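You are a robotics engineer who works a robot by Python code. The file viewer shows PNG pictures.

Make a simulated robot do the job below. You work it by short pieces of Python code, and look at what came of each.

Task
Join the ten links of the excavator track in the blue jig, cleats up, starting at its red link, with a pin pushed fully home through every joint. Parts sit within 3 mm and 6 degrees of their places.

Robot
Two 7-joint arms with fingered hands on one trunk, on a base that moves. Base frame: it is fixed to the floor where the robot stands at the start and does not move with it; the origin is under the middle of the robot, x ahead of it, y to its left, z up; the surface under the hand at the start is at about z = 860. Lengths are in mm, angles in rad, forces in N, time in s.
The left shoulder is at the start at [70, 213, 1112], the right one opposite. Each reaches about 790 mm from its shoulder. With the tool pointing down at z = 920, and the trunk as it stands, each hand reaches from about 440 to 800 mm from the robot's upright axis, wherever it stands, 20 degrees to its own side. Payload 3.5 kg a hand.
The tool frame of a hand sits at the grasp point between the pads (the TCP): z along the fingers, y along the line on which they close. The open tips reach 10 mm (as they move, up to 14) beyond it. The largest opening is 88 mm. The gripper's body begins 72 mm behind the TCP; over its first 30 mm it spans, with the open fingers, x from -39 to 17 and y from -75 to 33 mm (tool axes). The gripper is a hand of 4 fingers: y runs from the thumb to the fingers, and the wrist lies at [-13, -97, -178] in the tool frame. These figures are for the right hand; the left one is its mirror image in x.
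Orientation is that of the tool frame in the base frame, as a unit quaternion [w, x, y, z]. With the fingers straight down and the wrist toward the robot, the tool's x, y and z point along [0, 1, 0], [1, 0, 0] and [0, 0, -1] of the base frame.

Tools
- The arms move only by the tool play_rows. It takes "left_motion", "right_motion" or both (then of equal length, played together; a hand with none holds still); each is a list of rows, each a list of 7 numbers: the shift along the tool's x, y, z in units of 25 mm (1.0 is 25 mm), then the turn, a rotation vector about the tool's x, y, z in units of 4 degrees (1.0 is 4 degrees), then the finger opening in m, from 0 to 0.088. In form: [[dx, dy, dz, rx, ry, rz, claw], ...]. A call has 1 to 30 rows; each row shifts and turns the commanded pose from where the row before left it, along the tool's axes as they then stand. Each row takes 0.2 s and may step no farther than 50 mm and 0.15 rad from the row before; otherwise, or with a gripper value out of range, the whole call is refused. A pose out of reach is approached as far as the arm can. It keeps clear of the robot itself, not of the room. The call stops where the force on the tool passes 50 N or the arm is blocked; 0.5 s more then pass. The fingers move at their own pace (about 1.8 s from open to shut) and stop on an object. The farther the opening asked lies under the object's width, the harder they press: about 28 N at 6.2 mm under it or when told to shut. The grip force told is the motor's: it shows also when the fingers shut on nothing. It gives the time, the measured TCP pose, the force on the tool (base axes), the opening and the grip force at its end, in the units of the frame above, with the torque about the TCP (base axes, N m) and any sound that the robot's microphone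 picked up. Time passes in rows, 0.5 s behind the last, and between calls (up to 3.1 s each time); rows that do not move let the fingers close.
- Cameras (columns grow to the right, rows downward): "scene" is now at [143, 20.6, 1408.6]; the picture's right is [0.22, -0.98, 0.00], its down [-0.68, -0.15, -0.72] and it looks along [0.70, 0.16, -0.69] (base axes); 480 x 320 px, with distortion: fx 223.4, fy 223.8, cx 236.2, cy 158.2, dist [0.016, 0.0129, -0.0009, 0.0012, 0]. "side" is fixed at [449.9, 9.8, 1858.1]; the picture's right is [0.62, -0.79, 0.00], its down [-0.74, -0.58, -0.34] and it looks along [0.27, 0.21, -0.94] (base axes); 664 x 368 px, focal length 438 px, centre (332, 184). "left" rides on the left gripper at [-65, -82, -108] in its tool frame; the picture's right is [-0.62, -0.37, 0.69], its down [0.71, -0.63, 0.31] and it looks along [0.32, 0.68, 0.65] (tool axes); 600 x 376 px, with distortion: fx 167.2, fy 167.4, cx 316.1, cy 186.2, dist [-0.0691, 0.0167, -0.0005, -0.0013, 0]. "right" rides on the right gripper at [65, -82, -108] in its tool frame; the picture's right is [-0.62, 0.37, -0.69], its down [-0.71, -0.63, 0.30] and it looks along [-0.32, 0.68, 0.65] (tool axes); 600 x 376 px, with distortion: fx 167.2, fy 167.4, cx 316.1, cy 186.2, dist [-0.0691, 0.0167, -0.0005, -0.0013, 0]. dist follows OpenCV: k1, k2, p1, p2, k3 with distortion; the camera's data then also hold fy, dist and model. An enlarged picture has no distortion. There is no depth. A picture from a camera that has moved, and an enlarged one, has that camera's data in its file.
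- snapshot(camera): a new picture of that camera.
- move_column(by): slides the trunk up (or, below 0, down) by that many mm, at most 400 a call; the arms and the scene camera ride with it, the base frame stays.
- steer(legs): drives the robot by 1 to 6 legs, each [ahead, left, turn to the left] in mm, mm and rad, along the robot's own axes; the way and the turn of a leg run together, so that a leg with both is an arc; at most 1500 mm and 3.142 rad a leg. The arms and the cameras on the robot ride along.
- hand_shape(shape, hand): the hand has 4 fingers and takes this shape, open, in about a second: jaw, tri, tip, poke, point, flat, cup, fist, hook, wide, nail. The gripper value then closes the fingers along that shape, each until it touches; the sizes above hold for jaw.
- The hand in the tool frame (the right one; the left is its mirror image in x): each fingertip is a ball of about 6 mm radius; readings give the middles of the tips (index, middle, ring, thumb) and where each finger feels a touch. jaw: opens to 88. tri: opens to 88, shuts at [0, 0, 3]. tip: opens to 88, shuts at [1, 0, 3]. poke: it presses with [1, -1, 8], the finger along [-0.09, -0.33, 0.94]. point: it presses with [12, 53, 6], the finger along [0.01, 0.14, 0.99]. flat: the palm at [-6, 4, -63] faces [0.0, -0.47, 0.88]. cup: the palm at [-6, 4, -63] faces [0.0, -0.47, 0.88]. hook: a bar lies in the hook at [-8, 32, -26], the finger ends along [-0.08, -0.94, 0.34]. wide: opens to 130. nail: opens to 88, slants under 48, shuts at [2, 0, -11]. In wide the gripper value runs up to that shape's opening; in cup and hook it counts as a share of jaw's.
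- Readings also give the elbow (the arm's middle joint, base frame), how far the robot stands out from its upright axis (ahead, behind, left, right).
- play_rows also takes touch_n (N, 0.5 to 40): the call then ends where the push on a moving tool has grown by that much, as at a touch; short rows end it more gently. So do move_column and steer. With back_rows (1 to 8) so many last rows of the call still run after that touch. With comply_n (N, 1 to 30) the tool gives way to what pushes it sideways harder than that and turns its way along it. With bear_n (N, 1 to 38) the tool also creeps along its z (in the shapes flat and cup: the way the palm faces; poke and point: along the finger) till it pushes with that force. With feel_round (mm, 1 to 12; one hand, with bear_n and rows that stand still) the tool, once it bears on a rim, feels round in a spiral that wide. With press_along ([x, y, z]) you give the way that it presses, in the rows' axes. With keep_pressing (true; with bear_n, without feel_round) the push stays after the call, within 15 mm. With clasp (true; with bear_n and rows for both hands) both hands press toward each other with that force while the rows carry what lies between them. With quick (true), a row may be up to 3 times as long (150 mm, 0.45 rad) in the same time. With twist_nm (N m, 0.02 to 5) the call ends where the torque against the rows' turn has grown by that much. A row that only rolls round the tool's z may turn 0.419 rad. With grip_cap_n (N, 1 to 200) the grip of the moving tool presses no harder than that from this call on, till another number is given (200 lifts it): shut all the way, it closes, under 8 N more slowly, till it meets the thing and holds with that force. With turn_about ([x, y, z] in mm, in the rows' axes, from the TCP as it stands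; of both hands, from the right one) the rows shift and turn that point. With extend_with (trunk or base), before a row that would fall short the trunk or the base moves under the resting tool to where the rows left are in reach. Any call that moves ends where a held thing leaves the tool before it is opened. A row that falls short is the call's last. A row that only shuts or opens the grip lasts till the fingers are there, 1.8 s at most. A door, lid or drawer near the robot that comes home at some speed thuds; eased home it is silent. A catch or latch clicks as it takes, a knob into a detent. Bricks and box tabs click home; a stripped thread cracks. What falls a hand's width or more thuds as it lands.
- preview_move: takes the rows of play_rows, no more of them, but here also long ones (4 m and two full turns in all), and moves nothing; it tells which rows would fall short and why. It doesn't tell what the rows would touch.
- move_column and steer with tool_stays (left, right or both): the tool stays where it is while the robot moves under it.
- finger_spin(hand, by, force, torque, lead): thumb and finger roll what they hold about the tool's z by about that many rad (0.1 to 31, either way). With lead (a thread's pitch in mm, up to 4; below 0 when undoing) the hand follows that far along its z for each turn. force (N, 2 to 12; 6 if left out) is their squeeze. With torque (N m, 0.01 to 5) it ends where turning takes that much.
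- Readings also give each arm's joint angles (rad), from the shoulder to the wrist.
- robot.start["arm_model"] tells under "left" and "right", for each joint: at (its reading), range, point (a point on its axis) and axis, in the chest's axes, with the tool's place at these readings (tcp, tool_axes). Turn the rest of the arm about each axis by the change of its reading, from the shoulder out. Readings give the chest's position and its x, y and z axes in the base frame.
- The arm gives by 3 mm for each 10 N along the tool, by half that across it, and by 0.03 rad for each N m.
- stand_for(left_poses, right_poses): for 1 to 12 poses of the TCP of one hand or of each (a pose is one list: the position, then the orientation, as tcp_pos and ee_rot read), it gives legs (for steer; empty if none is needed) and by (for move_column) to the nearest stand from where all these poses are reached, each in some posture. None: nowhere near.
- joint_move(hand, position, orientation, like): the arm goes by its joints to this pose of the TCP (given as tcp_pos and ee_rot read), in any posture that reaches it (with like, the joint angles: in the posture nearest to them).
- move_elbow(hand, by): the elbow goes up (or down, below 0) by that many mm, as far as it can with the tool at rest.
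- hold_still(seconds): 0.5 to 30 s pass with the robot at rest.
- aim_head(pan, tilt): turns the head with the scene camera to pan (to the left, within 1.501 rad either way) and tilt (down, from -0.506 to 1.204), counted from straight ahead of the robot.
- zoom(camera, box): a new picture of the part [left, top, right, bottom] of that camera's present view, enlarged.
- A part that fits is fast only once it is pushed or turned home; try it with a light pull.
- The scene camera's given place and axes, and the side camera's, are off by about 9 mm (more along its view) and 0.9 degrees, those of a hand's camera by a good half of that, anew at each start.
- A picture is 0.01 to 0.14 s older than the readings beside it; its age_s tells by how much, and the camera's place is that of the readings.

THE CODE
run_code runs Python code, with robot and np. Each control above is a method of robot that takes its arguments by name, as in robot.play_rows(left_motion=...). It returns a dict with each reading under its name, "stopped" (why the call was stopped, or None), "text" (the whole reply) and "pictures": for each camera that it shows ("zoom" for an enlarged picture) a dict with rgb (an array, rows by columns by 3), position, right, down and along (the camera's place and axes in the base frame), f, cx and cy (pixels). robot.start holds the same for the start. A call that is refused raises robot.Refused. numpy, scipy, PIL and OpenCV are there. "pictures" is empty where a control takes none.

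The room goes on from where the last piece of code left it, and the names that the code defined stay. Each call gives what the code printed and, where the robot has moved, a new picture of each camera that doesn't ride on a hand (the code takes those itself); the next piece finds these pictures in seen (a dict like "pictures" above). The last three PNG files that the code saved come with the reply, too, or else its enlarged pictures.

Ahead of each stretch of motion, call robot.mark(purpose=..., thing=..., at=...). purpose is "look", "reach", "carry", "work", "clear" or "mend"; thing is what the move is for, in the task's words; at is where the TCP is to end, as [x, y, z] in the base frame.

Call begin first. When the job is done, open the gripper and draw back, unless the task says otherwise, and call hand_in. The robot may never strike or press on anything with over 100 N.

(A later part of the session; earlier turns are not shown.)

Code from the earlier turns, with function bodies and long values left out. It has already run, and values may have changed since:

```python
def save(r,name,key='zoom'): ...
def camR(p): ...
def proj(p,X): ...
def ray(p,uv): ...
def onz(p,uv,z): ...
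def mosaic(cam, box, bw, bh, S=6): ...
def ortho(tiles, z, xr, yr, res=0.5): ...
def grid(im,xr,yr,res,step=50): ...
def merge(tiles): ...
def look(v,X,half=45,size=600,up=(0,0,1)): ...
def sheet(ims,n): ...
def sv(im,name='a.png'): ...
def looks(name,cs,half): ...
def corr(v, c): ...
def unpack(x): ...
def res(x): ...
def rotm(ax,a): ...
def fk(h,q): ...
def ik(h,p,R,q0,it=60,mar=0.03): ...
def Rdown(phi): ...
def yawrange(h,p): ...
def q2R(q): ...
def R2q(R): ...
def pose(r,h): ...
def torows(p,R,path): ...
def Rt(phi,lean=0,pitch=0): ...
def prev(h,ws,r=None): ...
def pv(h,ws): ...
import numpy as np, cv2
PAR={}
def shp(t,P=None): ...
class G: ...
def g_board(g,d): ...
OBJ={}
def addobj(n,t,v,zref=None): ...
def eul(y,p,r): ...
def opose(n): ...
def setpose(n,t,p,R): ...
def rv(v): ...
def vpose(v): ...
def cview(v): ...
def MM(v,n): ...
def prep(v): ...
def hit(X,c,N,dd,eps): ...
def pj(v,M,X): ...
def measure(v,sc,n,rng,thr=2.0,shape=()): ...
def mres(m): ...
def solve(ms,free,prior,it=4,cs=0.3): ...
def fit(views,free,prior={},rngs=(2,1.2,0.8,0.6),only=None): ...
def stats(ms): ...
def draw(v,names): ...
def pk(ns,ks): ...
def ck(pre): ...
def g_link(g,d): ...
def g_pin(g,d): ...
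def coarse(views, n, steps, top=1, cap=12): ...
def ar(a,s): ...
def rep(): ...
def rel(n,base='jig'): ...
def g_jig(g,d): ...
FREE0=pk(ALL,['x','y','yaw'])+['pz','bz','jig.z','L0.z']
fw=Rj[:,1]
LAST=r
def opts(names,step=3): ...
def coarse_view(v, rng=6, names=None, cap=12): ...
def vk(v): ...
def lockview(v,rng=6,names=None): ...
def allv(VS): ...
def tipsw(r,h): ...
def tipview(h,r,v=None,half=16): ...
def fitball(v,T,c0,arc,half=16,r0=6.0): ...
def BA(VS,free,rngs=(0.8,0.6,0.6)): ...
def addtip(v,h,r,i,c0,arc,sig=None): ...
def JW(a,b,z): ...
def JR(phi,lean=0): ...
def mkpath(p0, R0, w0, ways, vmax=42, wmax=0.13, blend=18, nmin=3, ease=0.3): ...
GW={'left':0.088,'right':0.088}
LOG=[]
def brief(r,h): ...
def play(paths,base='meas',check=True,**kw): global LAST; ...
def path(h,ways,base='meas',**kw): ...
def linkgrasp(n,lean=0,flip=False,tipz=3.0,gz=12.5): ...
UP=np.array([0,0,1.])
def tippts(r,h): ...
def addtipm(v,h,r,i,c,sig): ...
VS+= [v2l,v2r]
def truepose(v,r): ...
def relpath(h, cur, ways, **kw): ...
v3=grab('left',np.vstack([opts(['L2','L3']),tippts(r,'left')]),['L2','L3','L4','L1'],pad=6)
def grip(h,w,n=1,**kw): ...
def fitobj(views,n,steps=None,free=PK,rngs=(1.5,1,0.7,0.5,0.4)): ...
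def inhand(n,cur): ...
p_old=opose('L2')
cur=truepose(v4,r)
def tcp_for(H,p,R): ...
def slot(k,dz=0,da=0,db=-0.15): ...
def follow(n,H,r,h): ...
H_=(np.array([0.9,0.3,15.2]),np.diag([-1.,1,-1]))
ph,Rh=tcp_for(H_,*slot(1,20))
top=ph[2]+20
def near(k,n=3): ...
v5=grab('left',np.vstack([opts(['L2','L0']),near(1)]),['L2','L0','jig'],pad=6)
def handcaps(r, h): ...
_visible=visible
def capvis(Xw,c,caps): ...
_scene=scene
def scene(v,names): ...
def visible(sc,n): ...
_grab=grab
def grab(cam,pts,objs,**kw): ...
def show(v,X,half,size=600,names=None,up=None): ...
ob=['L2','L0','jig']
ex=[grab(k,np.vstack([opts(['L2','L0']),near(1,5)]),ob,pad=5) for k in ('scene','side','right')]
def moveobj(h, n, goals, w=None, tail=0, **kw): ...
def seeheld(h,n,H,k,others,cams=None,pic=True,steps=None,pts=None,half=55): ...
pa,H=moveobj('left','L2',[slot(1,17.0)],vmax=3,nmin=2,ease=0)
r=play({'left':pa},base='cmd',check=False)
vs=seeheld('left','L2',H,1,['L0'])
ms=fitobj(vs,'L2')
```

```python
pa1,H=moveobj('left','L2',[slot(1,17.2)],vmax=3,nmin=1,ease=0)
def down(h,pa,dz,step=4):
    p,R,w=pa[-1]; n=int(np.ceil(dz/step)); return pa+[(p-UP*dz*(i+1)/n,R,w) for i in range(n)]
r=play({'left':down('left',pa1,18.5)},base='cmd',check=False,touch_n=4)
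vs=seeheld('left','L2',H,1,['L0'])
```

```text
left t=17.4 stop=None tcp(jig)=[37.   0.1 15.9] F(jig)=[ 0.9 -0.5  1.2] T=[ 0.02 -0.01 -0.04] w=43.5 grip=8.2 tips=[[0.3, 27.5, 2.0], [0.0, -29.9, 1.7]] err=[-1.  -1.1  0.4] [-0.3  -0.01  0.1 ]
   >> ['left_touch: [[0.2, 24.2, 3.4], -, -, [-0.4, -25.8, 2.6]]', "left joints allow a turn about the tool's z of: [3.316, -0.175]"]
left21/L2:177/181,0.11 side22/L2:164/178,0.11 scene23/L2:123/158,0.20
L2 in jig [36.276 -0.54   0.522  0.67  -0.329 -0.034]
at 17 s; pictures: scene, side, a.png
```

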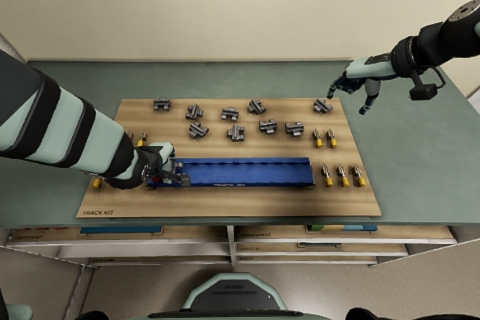

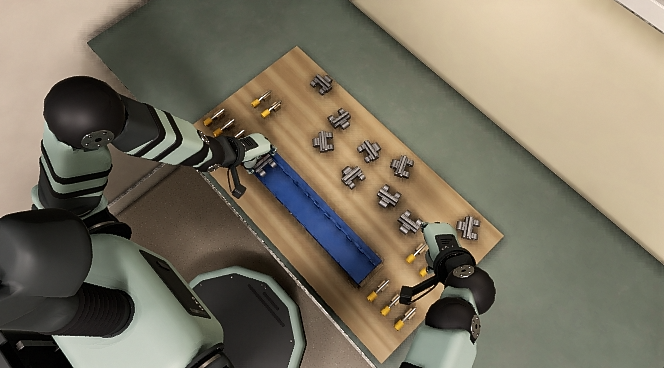

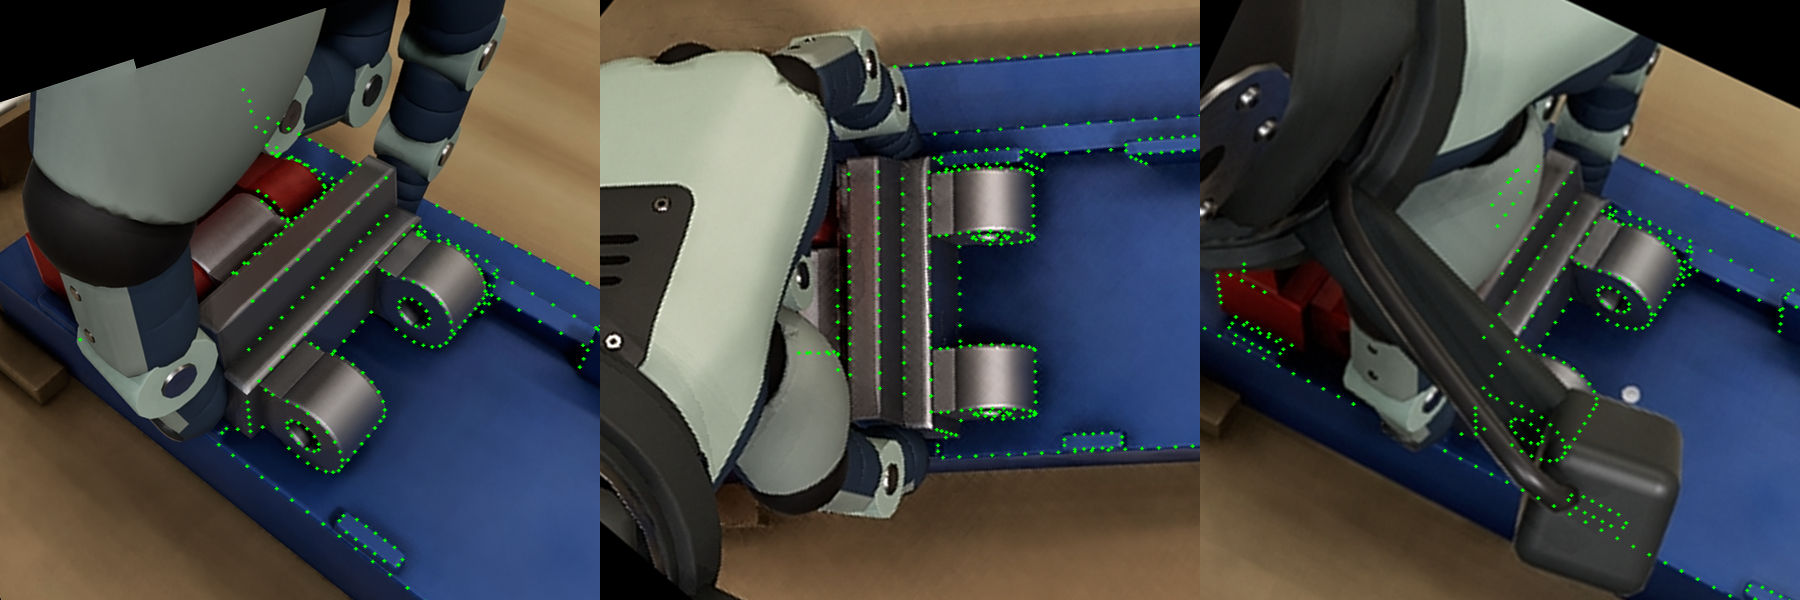

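```python
def pingrasp(n,h,back=13.5,tipz=3.0):
    p,R=opose(n); Rg=JR(-90 if h=='left' else 90); return p-back*R[:,1]-Rg@[0,0,tipz],Rg
def L3(x): return [float(round(v,1)) for v in x]
h='left'; cur=pose(LAST,h)
robot.mark(purpose='clear',thing='link',at=L3(cur[0]))
r=grip(h,0.058)
cur=pose(LAST,h); pg,Rg=pingrasp('P1',h)
robot.mark(purpose='reach',thing='pin',at=L3(pg))
top=cur[0][2]+42
pa=relpath(h,cur,[(cur[0]+30*UP,cur[1],0.058),(np.r_[cur[0][:2],top],cur[1],0.058),(np.r_[pg[:2],top],Rg,0.024),(pg+20*UP,Rg,0.024)],vmax=32,wmax=0.14,blend=14)
print(len(pa))
r=play({h:pa},base='cmd')
ob=['P1','P2','P3','L0','L2','jig']
v6=grab(h,np.vstack([opts(['P1','P2','L0','L2']),tippts(r,h),near(1,2)]),ob,pad=6)
vs=[grab(c,np.vstack([opts(['L2','L0']),near(1,4)]),['L0','L2','jig'],pad=5) for c in ('side','scene')]
for v in vs: lockview(v,3,names=['jig'])
c,ms=lockview(v6,4,names=['P1','P2','P3','L0','jig']); print(c,stats(ms),np.array([PAR[c] for c in vk(v6)])*[1,1,1,1e3,1e3,1e3])
ms=fitobj(vs+[v6],'L2'); print(stats(ms),rel('L2'))
sv(sheet([show(v6,opose('P1')[0]+[0,0,8],55,750),show(v6,JW(18,-10,8),50,750)],2),'a.png')
```

```text
left t=18.9 stop=None tcp(jig)=[36.8  0.  15.6] F(jig)=[1.  0.1 0. ] T=[ 0.   -0.01 -0.02] w=58.4 grip=0.1 tips=[[-0.5, 35.2, 3.0], [0.8, -35.8, 1.1]] err=[-1.1 -1.2  0.1] [-0.3  -0.01  0.1 ]
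   >> ["left joints allow a turn about the tool's z of: [3.316, -0.175]"]
20
left t=24.1 stop=None tcp(jig)=[-70.3 -28.3  17.5] F(jig)=[-0.1  0.4 -0.1] T=[0.05 0.03 0.  ] w=21.4 grip=0.0 tips=[[-0.2, 16.5, 4.0], [1.3, -18.4, 2.9]] err=[-1.4 -1.3 -0.6] [ 0.05 -0.09 -0.16]
   >> ["left joints allow a turn about the tool's z of: [1.745, -1.396]"]
(array([-0.5,  2. ,  0. ]), np.float64(2.06851904215001)) left24/P1:43/46,0.17 left24/P2:115/117,0.09 left24/P3:69/74,0.06 left24/L0:50/50,0.11 left24/jig:246/277,0.09 [ 0.163  1.236 -0.012 -3.672 -3.638  2.106]
side25/L2:237/248,0.09 scene26/L2:240/245,0.10 left24/L2:71/74,0.11 [36.145 -0.553  0.493  0.484  0.043 -0.103]
at 24 s; pictures: scene, side, a.png
```

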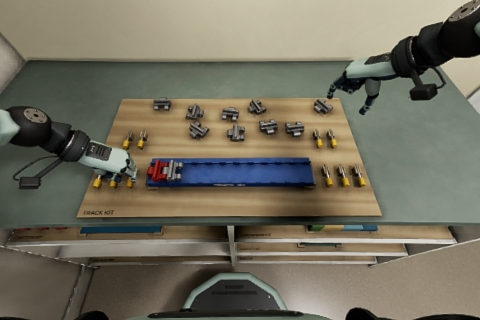

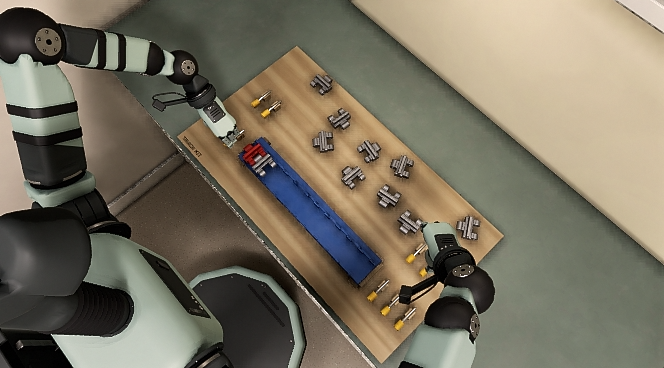

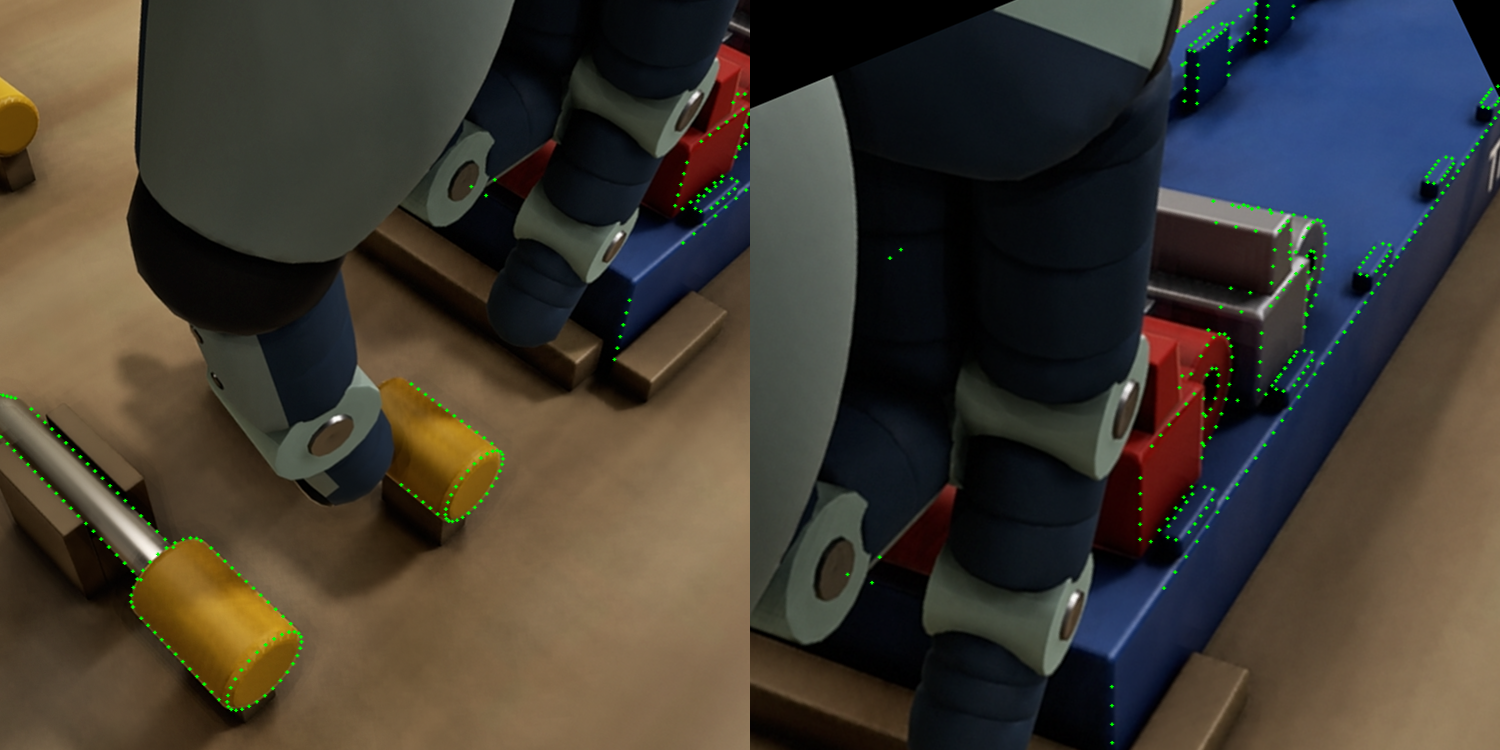

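```python
def retire(n,pR,views):
    o='o'+n; setpose(o,OBJ[n]['type'],pR[0]-UP*(PAR['bz']+(PAR['pz'] if n[0]=='P' else 0)),pR[1]); OBJ[o]['zref']=['bz']+(['pz'] if n[0]=='P' else [])
    for v in views:
        v['objs']=[o if x==n else x for x in v['objs']]; v['skip']=[o if x==n else x for x in v.get('skip',[])]
    return o
retire('L2',p_old,VS+[v3]); FREE0=[k.replace('L2.','oL2.') for k in FREE0]
v3['caps']=handcaps(LOG[1],'left')[:9]
v5['objs']=['jig','L0','hL2']; addobj('hL2','link',(0,0,0)); p,R=opose('jig'); setpose('hL2','link',JW(34.725,-1.157,19.653),R); v5['skip']=['hL2']
v6['objs']=['P1','P2','P3','L0','jig']
relL2=rel('L2')
def setrel(n,x):
    p,R=opose('jig'); setpose(n,OBJ[n]['type'],p+R@np.array(x[:3]),R@eul(*np.radians(x[3:6])))
VS+=[v3,v5,v6]
ms,sd=BA(VS,FREE0); setrel('L2',relL2)
cur=truepose(v6,LAST); pg,Rg=pingrasp('P1',h); print(opose('jig')[1].T@(cur[0]-pg),opose('jig')[1].T@(pose(LAST,h)[0]-pg))
ex=[grab(k,np.vstack([opts(['P1']),tippts(LAST,h)]),['P1'],pad=5) for k in ('scene','side','right')]
sv(sheet([show(v,opose('P1')[0]+[0,0,10],50,600) for v in ex],3),'a.png')
sv(sheet(tipview(h,LAST,v6)[0]+tipview(h,LAST,ex[0])[0],2),'b.png')
```

```text
side [-3.836 -7.132  4.208 -3.779 -2.157  6.63 ] [0.61  0.546 0.601 0.439 0.468 0.878]
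scene [10.427 -6.714  4.353  2.87   3.468  7.182] [0.698 0.572 0.718 1.421 1.525 1.566]
right [-2.829  0.572  3.369 -2.322  0.962  6.714] [0.399 0.352 0.643 1.232 1.176 1.27 ]
left [-4.582 -0.869 10.99  -4.235 -4.641 -7.29 ] [0.383 0.319 0.54  1.077 0.96  1.046]
scene0 [ 0.256  0.281 -0.145  0.594 -0.193  0.104]
right0 [ 0.8   -0.005  0.139 -1.586 -0.379  0.473]
left0 [-0.382 -0.415 -0.307 -1.021  0.967 -0.581]
scene1 [-0.152 -0.349  0.156 -0.479  0.332  0.183]
left2 [0.707 0.096 0.423 0.589 0.311 0.235]
right3 [-0.182  0.255 -0.262 -0.578  0.256 -0.198]
left6 [ 0.008  0.765 -0.989 -0.982  0.155  0.211]
right7 [-0.75   0.376 -0.015  0.766  0.379  0.708]
left11 [-0.123 -0.105 -0.27   0.468  0.077 -0.919]
left14 [-1.064  0.146  0.983  1.126 -1.425  0.041]
left24 [ 0.151  0.508  0.09  -2.425 -1.544  0.36 ]
tips [array([ 0.1, -1.2]), array([ 0.2, -1.3]), array([-0.2,  0.4]), array([ 0.6, -0.4]), array([0.8, 0.3]), array([-0.1, -0.2]), array([-0.4, -1.1]), array([ 0.7, -0.1])]
jig [672.82  429.81  889.852] -99.34660002154914 bz 868.3208225699074 [np.float64(0.35), np.float64(0.3), np.float64(0.58)]
[-0.966  1.247 19.046] [-0.483  0.587 19.274]
at 24 s; pictures: a.png, b.png
```

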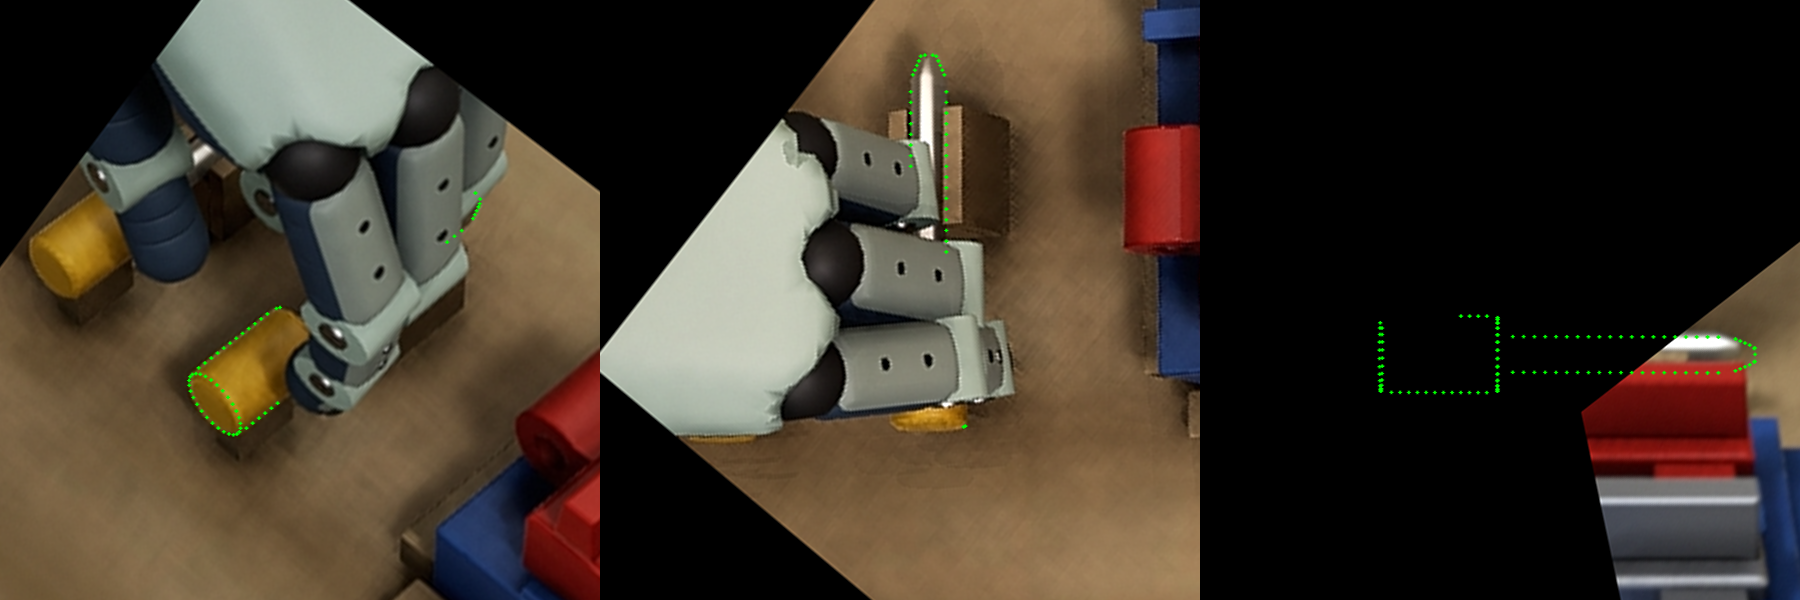

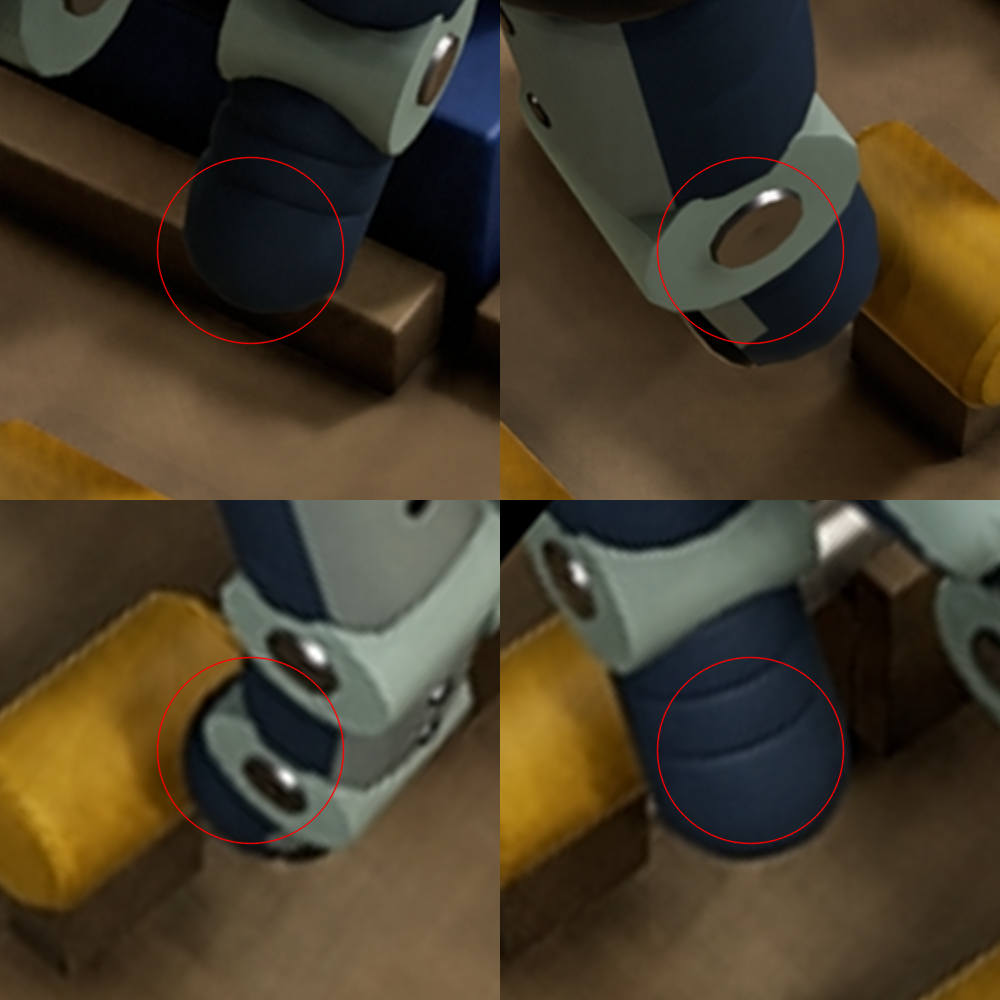

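```python
pg,Rg=pingrasp('P1',h,tipz=2.6)
pa=relpath(h,cur,[(pg,Rg,0.024)],vmax=8)
r=play({h:pa},base='cmd',check=False)
r=grip(h,0.003)
ob=['P1','P2','P3','L0','jig']
v7=grab(h,np.vstack([opts(['P1','P2','L0']),tippts(r,h)]),ob,pad=6)
c,ms=lockview(v7,3,names=['P2','P3','L0','jig']); print(c,stats(ms))
cur=truepose(v7,LAST); print('tcp-goal',opose('jig')[1].T@(cur[0]-pg))
ex=[grab(k,np.vstack([opts(['P1']),tippts(LAST,h)]),['P1'],pad=5) for k in ('scene','side')]
sv(sheet([show(v,opose('P1')[0]+[0,0,3],40,600) for v in [v7]+ex],3),'a.png')
```

```text
left t=25.3 stop=None tcp(jig)=[-68.  -29.3  -2. ] F(jig)=[-0.7  0.2 -0.6] T=[0.02 0.02 0.01] w=21.4 grip=0.1 tips=[[-0.2, 16.5, 4.0], [1.3, -18.4, 2.9]] err=[ 0.2 -1.6 -0.4] [-0.18  0.02  0.13]
   >> ["left joints allow a turn about the tool's z of: [1.745, -1.396]"]
left t=26.6 stop=None tcp(jig)=[-68.2 -29.   -2.1] F(jig)=[-1.1  0.7  0.6] T=[ 0.   -0.01  0.03] w=7.7 grip=23.2 tips=[[-1.0, 7.4, 3.3], [0.0, -9.2, 2.6]] err=[ 0.1 -1.3 -0.5] [-0.19  0.14  0.13]
   >> ['left_touch: [[-0.8, 5.6, 2.4], -, -, [-0.3, -6.3, 0.6]]', "left joints allow a turn about the tool's z of: [1.745, -1.396]"]
(array([-0.5,  1.5,  0. ]), np.float64(1.847750175744238)) left30/P2:112/115,0.06 left30/L0:32/35,0.08 left30/jig:34/35,0.11
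tcp-goal [1.104 0.609 0.239]
at 27 s; pictures: scene, side, a.png
```

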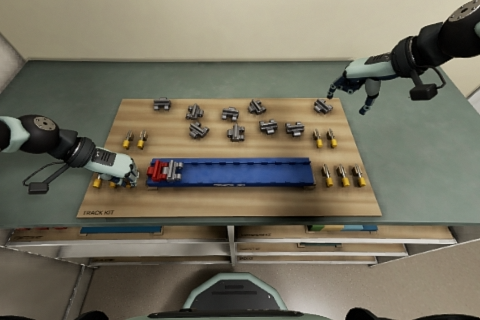

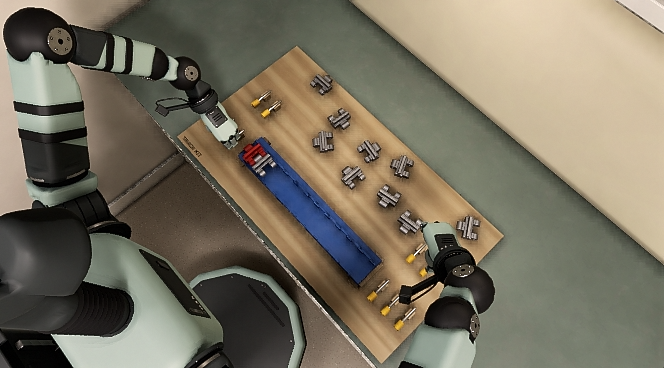

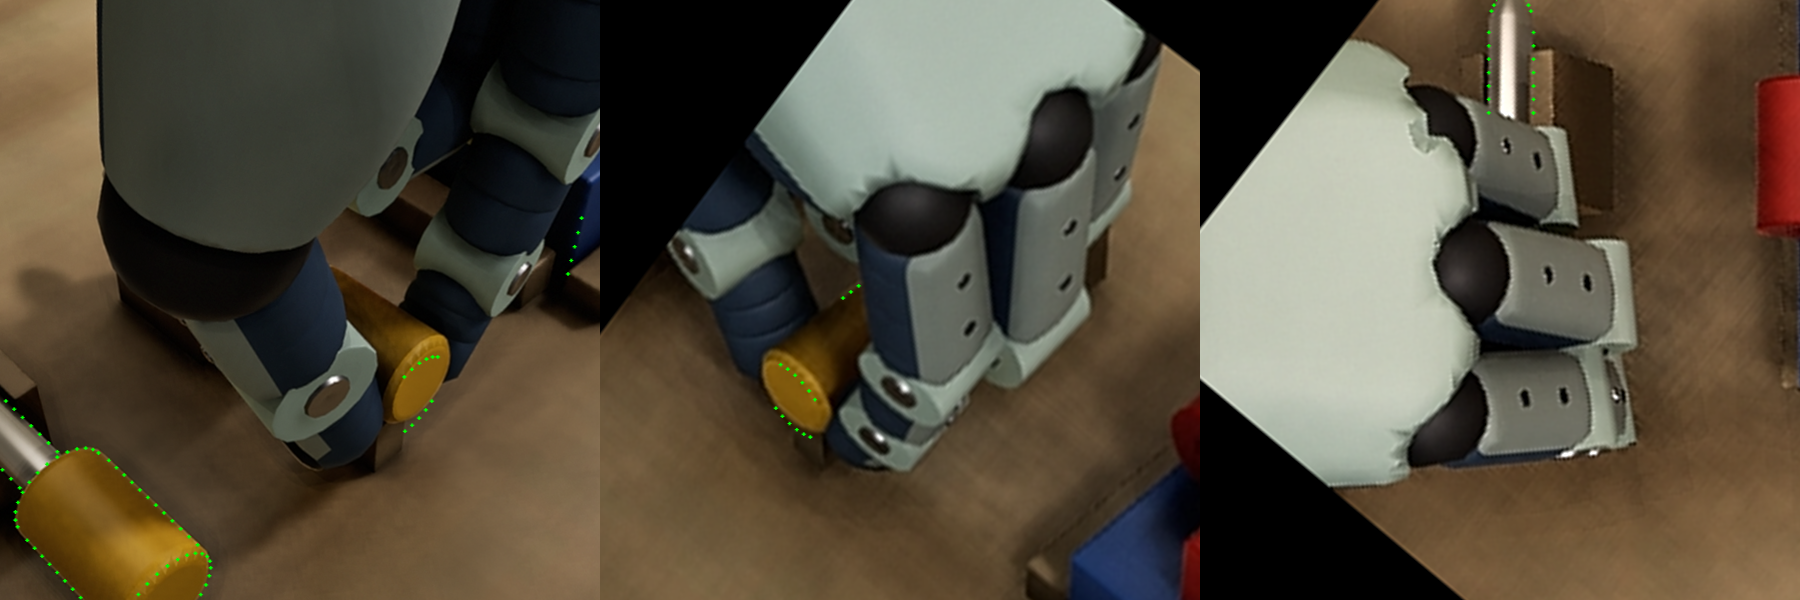

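```python
p1_old=opose('P1'); retire('P1',p1_old,VS); FREE0=[k.replace('P1.','oP1.') for k in FREE0]
def hole(k,tipb,z=8.6,da=0):
    # pose of the pin whose tip stands at b=tipb before joint k
    return JW(36*k-18+da,tipb-42.6,z),opose('jig')[1]
p,R=p1_old; HP=(cur[1].T@(p+1.5*UP-cur[0]),cur[1].T@R); print(HP)
g0=tcp_for(HP,*hole(1,-27))
robot.mark(purpose='carry',thing='pin',at=L3(g0[0]))
Rj=opose('jig')[1]
ways=[(cur[0]+22*UP,cur[1],0.003),(g0[0]+Rj@[-70,-6,8],g0[1],0.003),(g0[0]+Rj@[-10,-6,1],g0[1],0.003),(g0[0],g0[1],0.003)]
pa=relpath(h,cur,ways,vmax=26,blend=10); print(len(pa))
r=play({h:pa},base='cmd')
follow('P1',HP,r,h)
ob=['P1','L0','L2','jig']
vs=[grab(c,np.vstack([opts(['P1','L0','L2']),near(1,3)]),ob,pad=6) for c in ('left','side','scene','right')]
for v in vs:
    c,ms=lockview(v,3,names=['L0','L2','jig']); print(c,stats(ms))
sv(sheet([show(v,JW(18,-45,8),55,700) for v in vs],2),'a.png')
```

```text
(array([12.905, -1.033,  1.26 ]), array([[-0.005,  1.   , -0.007],
       [ 1.   ,  0.005, -0.007],
       [-0.007, -0.007, -1.   ]]))
9
left t=28.8 stop=None tcp(jig)=[ 19.2 -84.1   9.6] F(jig)=[ 0.  -0.1 -0.1] T=[-0.02 -0.01 -0.01] w=7.7 grip=20.4 tips=[[-1.0, 7.4, 3.3], [-0.3, -10.5, 1.8]] err=[-0.7 -1.6 -0.8] [-0.19  0.14  0.14]
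   >> ['left_touch: [[-1.1, 6.8, 2.1], -, -, [-0.3, -6.3, 0.4]]', "left joints allow a turn about the tool's z of: [1.571, -0.349]"]
(array([ 0., -1., -3.]), np.float64(1.7587284837504484)) left33/L0:49/49,0.10 left33/jig:41/51,0.07
(array([0.  , 0.  , 0.75]), np.float64(1.769572537604246)) side34/L0:217/231,0.14 side34/L2:235/248,0.09 side34/jig:534/536,0.11
(array([ 0. , -0.5,  0. ]), np.float64(1.8824459645800082)) scene35/L0:93/93,0.09 scene35/L2:237/238,0.11 scene35/jig:635/642,0.13
(array([1.  , 0.5 , 2.25]), np.float64(2.016060941205438)) right36/L0:44/50,0.22 right36/L2:158/209,0.21 right36/jig:417/431,0.17
at 29 s; pictures: scene, side, a.png
```

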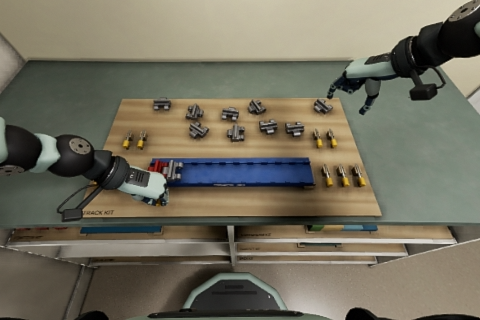

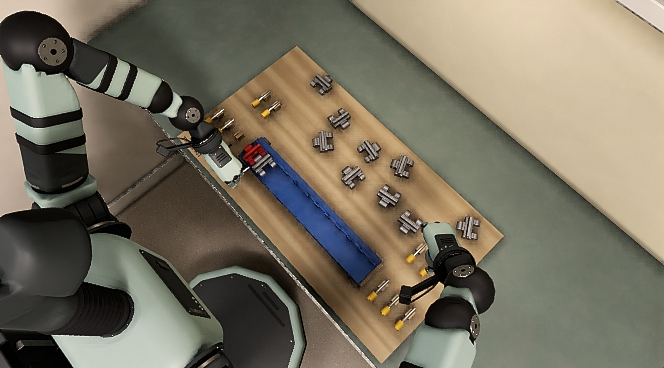

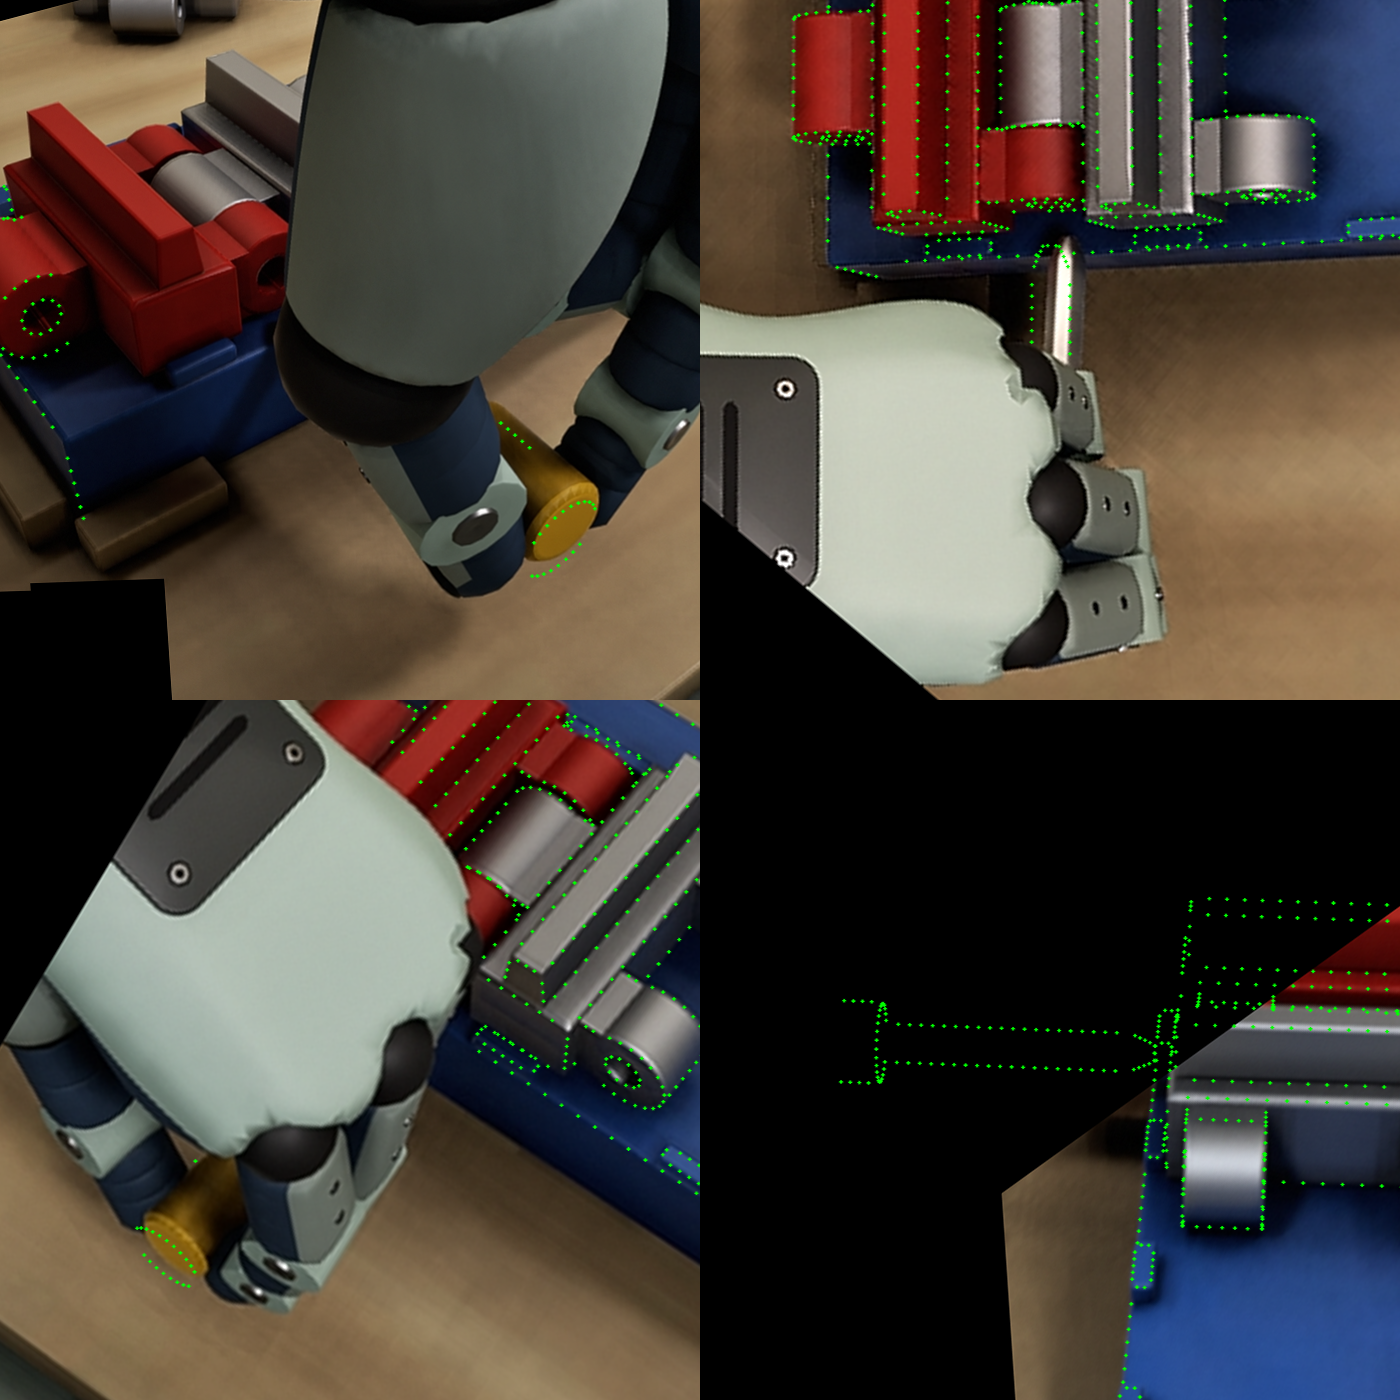

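```python
def capdraw(v,X,half,size=700):
    w=cview(v); p=look(w,X,half,size,up=tuple(fw) if v['name'].startswith('side') else (0,0,1)); im=p['rgb'].copy()
    yy,xx=np.mgrid[0:size:2,0:size:2]; D=ray(p,np.c_[xx.ravel(),yy.ravel()]); d=np.linalg.norm(np.array(X)-p['position'])
    m=capvis(p['position']+D*d*1.5,p['position'],v['caps']).reshape(xx.shape).astype(np.uint8)
    cs,_=cv2.findContours(cv2.resize(m,(size,size),interpolation=cv2.INTER_NEAREST),cv2.RETR_LIST,cv2.CHAIN_APPROX_NONE); cv2.drawContours(im,cs,-1,(255,0,0),1); return im
def handcaps(r,h):
    p,R=pose(r,h); T=np.array(r[h+'_fingertips']); s=1 if h=='left' else -1; it,th=T[0].copy(),T[3].copy()
    it[0]=0;th[0]=0;it[2]=2.7;th[2]=2.5
    if r[h+'_finger_force']>3: it[1]+=3.5; th[1]-=2.5
    f=np.clip((-th[1]-7)/22,0,2); g=max(1-f,0)
    C=[(th,th+[0,-1-6*g,-10],7.5),(th+[-2,-1-6*g,-11],th+[2,-1-6*g,-11],9.5),(th+[0,-1-6*g,-14],np.array([0,-26-8*f,-36]),9),(np.array([0,-28-6*f,-42]),np.array([2*s,-36-3*f,-80]),14),
       (it,it+[0,3+4*g,-11],6.5),(it+[0,3+4*g,-13],np.array([-2*s,24+12*f,-34]),8.5),(np.array([-2*s,24+12*f,-34]),np.array([-3*s,14+6*f,-68]),10),
       (T[1],T[1]+[0,25,8],9),(T[2],T[2]+[0,25,8],9),(np.array([10*s,0,-72]),np.array([12*s,-50,-125]),27),(np.array([13*s,-50,-125]),np.array([13*s,-97,-178]),36)]
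    return [(R@a+p,R@b+p,rr) for a,b,rr in C]
for v in vs: v['caps']=sum([handcaps(LAST,hh)[:(9 if hh==v['cam'] else 11)] for hh in ('left','right')],[])
v5c=dict(v5); v5c['caps']=handcaps(v5['r'],'left')[:9]
sv(sheet([capdraw(v,JW(18,-45,8),55) for v in vs[:3]]+[capdraw(v5c,JW(36,0,25),55)],2),'a.png')
```

```text
at 29 s; pictures: a.png
```

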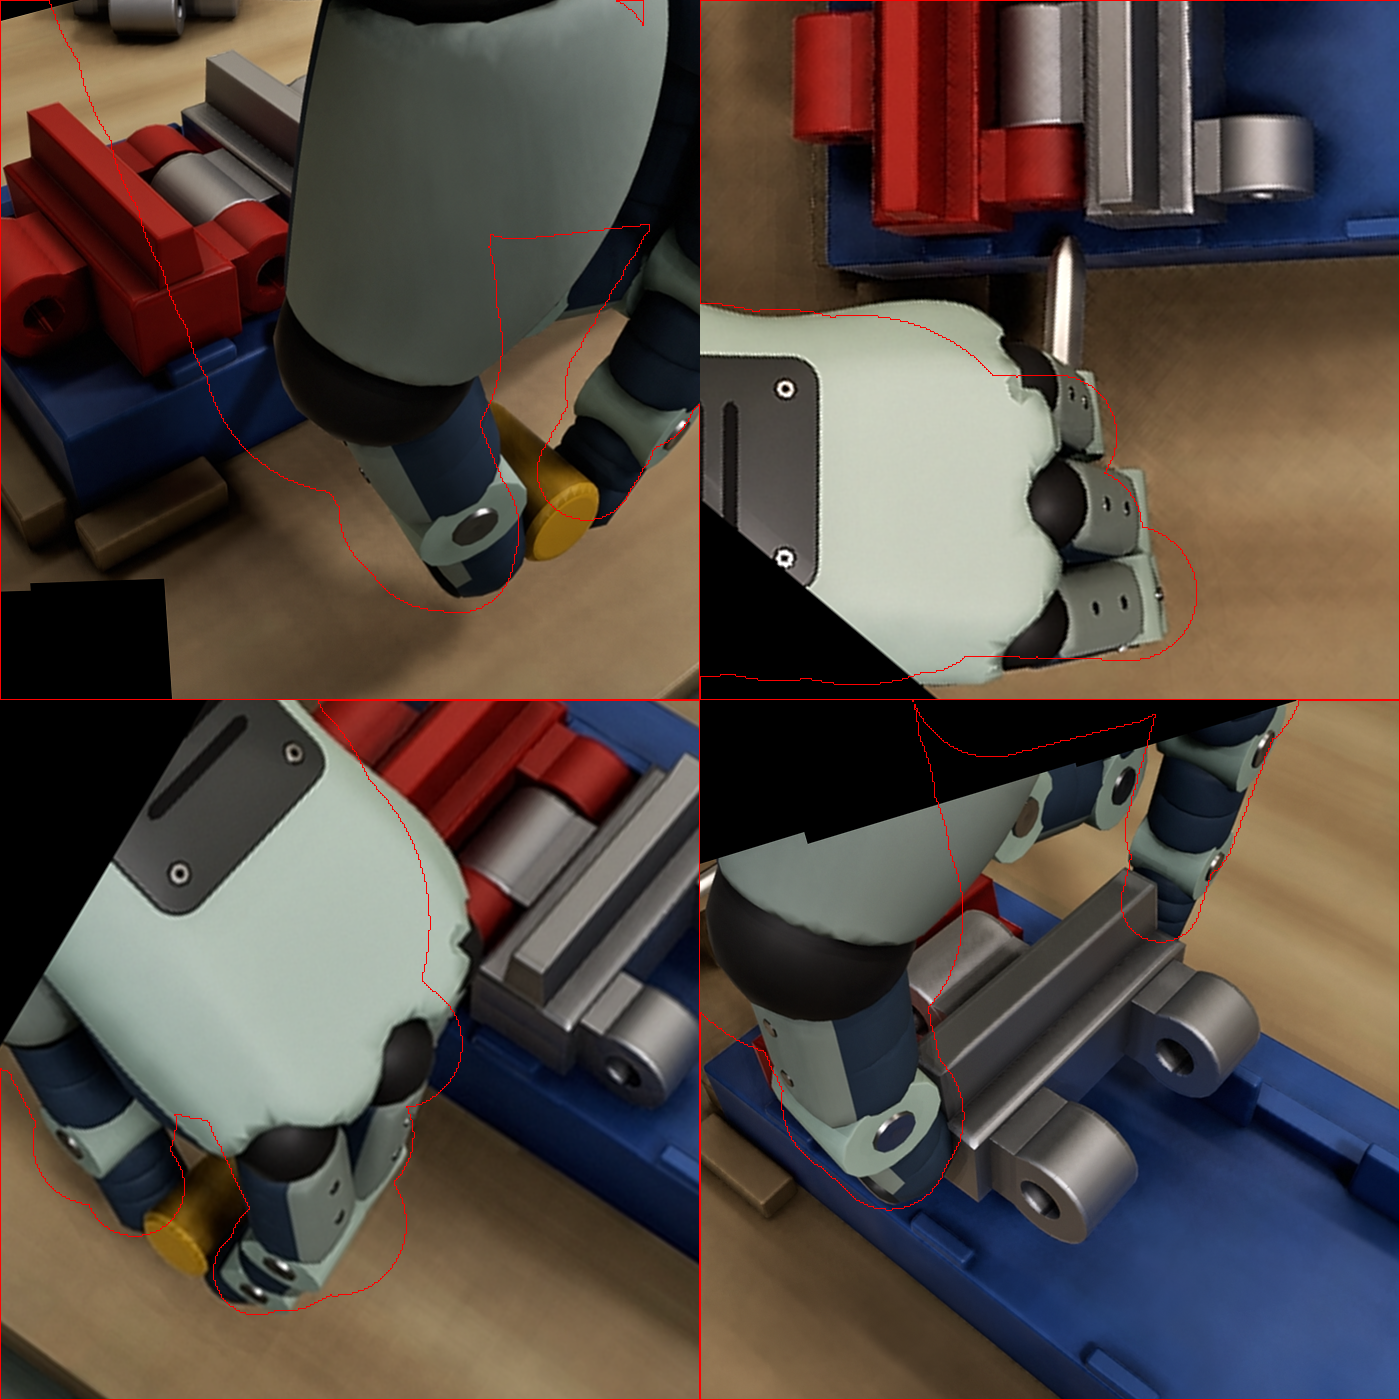

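```python
def bp(v,X,half,size,uv,r):
    w=cview(v); p=look(w,X,half,size); pt,R=truepose(v,r); o=R.T@(p['position']-pt); out=[]
    for u in uv:
        d=R.T@ray(p,[u[:2]])[0]; t=-o[0]/d[0]; out.append(np.r_[o+t*d,u[2]*t/p['f']])
    return np.array(out)
print(bp(vs[0],JW(18,-45,8),55,700,[(470,545,52),(460,515,62),(378,365,95),(430,250,140),(490,80,178),(590,490,40),(630,420,50),(675,290,50)],LAST))
print(bp(v5,JW(36,0,25),55,700,[(195,455,52),(175,420,65),(112,235,100),(165,140,145),(465,215,30),(478,170,40),(520,45,50)],v5['r']))
```

```text
[[ -0.     -9.522   4.351   6.988]
 [  0.    -11.946  -3.408   7.911]
 [  0.    -25.568 -35.867   9.422]
 [  0.    -19.604 -47.277  13.333]
 [  0.    -13.811 -62.941  16.161]
 [  0.     13.97    9.366   5.98 ]
 [  0.     19.634  -1.513   7.265]
 [  0.     22.509 -23.163   6.697]]
[[  0.    -32.239   6.644   7.269]
 [  0.    -34.076  -3.815   8.459]
 [  0.    -36.208 -38.104  10.226]
 [  0.    -27.679 -44.521  14.768]
 [  0.     33.815   9.868   5.311]
 [  0.     36.165   1.32    6.91 ]
 [  0.     43.907 -18.709   8.305]]
at 29 s; pictures: none, as the robot has not moved
```

```python
def handcaps(r,h):
    p,R=pose(r,h); T=np.array(r[h+'_fingertips']); s=1 if h=='left' else -1; it,th=T[0].copy(),T[3].copy()
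    it[0]=0;th[0]=0;it[2]=2.7;th[2]=2.5
    if r[h+'_finger_force']>3: it[1]+=3.5; th[1]-=1.5
    f=np.clip((-th[1]-11)/21,0,2); g=max(1-f,0); j=np.array([0,-25.5-10.5*f,-37])
    C=[(th,th+[0,-1-2*g,-8],7.2),(th+[-1.5*s,-1.5-1*g,-8],th+[1.5*s,-1.5-1*g,-8],8.5),(th+[0,-1-2*g,-12],j,8.5),(j,j+[0,4,-6],10.5),(j+[0,7,-10],np.array([0,-14-3*f,-65]),15.5),
       (it,it+[0,2+4*g,-9],5.8),(it+[0,2+4*g,-10],np.array([-1*s,22+16*f,-30]),7.5),(np.array([-1*s,22+16*f,-30]),np.array([-3*s,14+6*f,-68]),10),
       (T[1],T[1]+[0,25,8],9),(T[2],T[2]+[0,25,8],9),(np.array([10*s,0,-72]),np.array([12*s,-50,-125]),29),(np.array([13*s,-50,-125]),np.array([13*s,-97,-178]),36),(np.array([-5*s,14,-68]),np.array([27*s,10,-72]),13),
       (np.array([-65*s,-82,-108]),np.array([-65*s,-86,-118]),17),(np.array([-65*s,-86,-118]),np.array([0,-75,-160]),9)]
    return [(R@a+p,R@b+p,rr) for a,b,rr in C]
def setcaps(v): v['caps']=sum([handcaps(v['r'],hh)[:(10 if hh==v['cam'] else 15)] for hh in ('left','right')],[])
def grab(cam,pts,objs,**kw):
    v=_grab(cam,pts,objs,**kw); v['r']=LAST; setcaps(v); return v
for v in vs: setcaps(v)
vs=vs[:3]
for v in vs:
    c,ms=lockview(v,2,names=['L0','L2','jig']); print(c,stats(ms))
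def pinrep(n,k):
    x=rel(n); p,R=opose(n); pj_,Rj=opose('jig'); tip=Rj.T@(p+42.6*R[:,1]-pj_); rear=Rj.T@(p-20.5*R[:,1]-pj_); d=Rj.T@R[:,1]
    print('%s tip da=%.2f b=%.2f z=%.2f | rear da=%.2f b=%.2f z=%.2f | face b=%.2f yaw=%.1f up=%.1f'%(n,tip[0]-36*k+18,tip[1],tip[2],rear[0]-36*k+18,rear[1],rear[2],x[1],np.degrees(-np.arcsin(d[0])),np.degrees(np.arcsin(d[2]))))
def fitpin(vs,n,k,steps=None):
    if steps is None: steps=[ar(3,0.75),ar(3,1),ar(3,0.75),ar(0.12,0.03),[0],ar(0.06,0.03)]
    if steps: coarse(vs,n,steps)
    ms,sd=fit(vs,[n+'.'+x for x in ('x','y','z','yaw','roll')],{},rngs=(1.5,1,0.7,0.5,0.4),only=[n]); print(stats(ms),{k_:round(x,3) for k_,x in sd.items()}); pinrep(n,k)
fitpin(vs,'P1',1)
sv(sheet([show(v,JW(18,-60,8),45,700) for v in vs]+[capdraw(vs[0],JW(18,-45,8),55)],2),'a.png')
```

```text
(array([0., 1., 1.]), np.float64(1.7527829714784935)) left33/L0:222/229,0.12 left33/L2:70/74,0.12 left33/jig:60/66,0.09
(array([0. , 0. , 0.5]), np.float64(1.526653682910608)) side34/L0:217/231,0.14 side34/L2:235/248,0.10 side34/jig:534/536,0.10
(array([0., 0., 0.]), np.float64(1.5626231091954677)) scene35/L0:103/112,0.11 scene35/L2:244/245,0.11 scene35/jig:636/643,0.13
left33/P1:34/36,0.14 side34/P1:30/32,0.06 scene35/P1:33/36,0.15 {'P1.x': np.float64(0.096), 'P1.y': np.float64(0.088), 'P1.z': np.float64(0.151), 'P1.yaw': np.float64(0.003), 'P1.roll': np.float64(0.007)}
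P1 tip da=1.41 b=-26.62 z=3.99 | rear da=0.43 b=-89.44 z=9.82 | face b=-69.03 yaw=-0.9 up=-5.3
at 29 s; pictures: a.png
```

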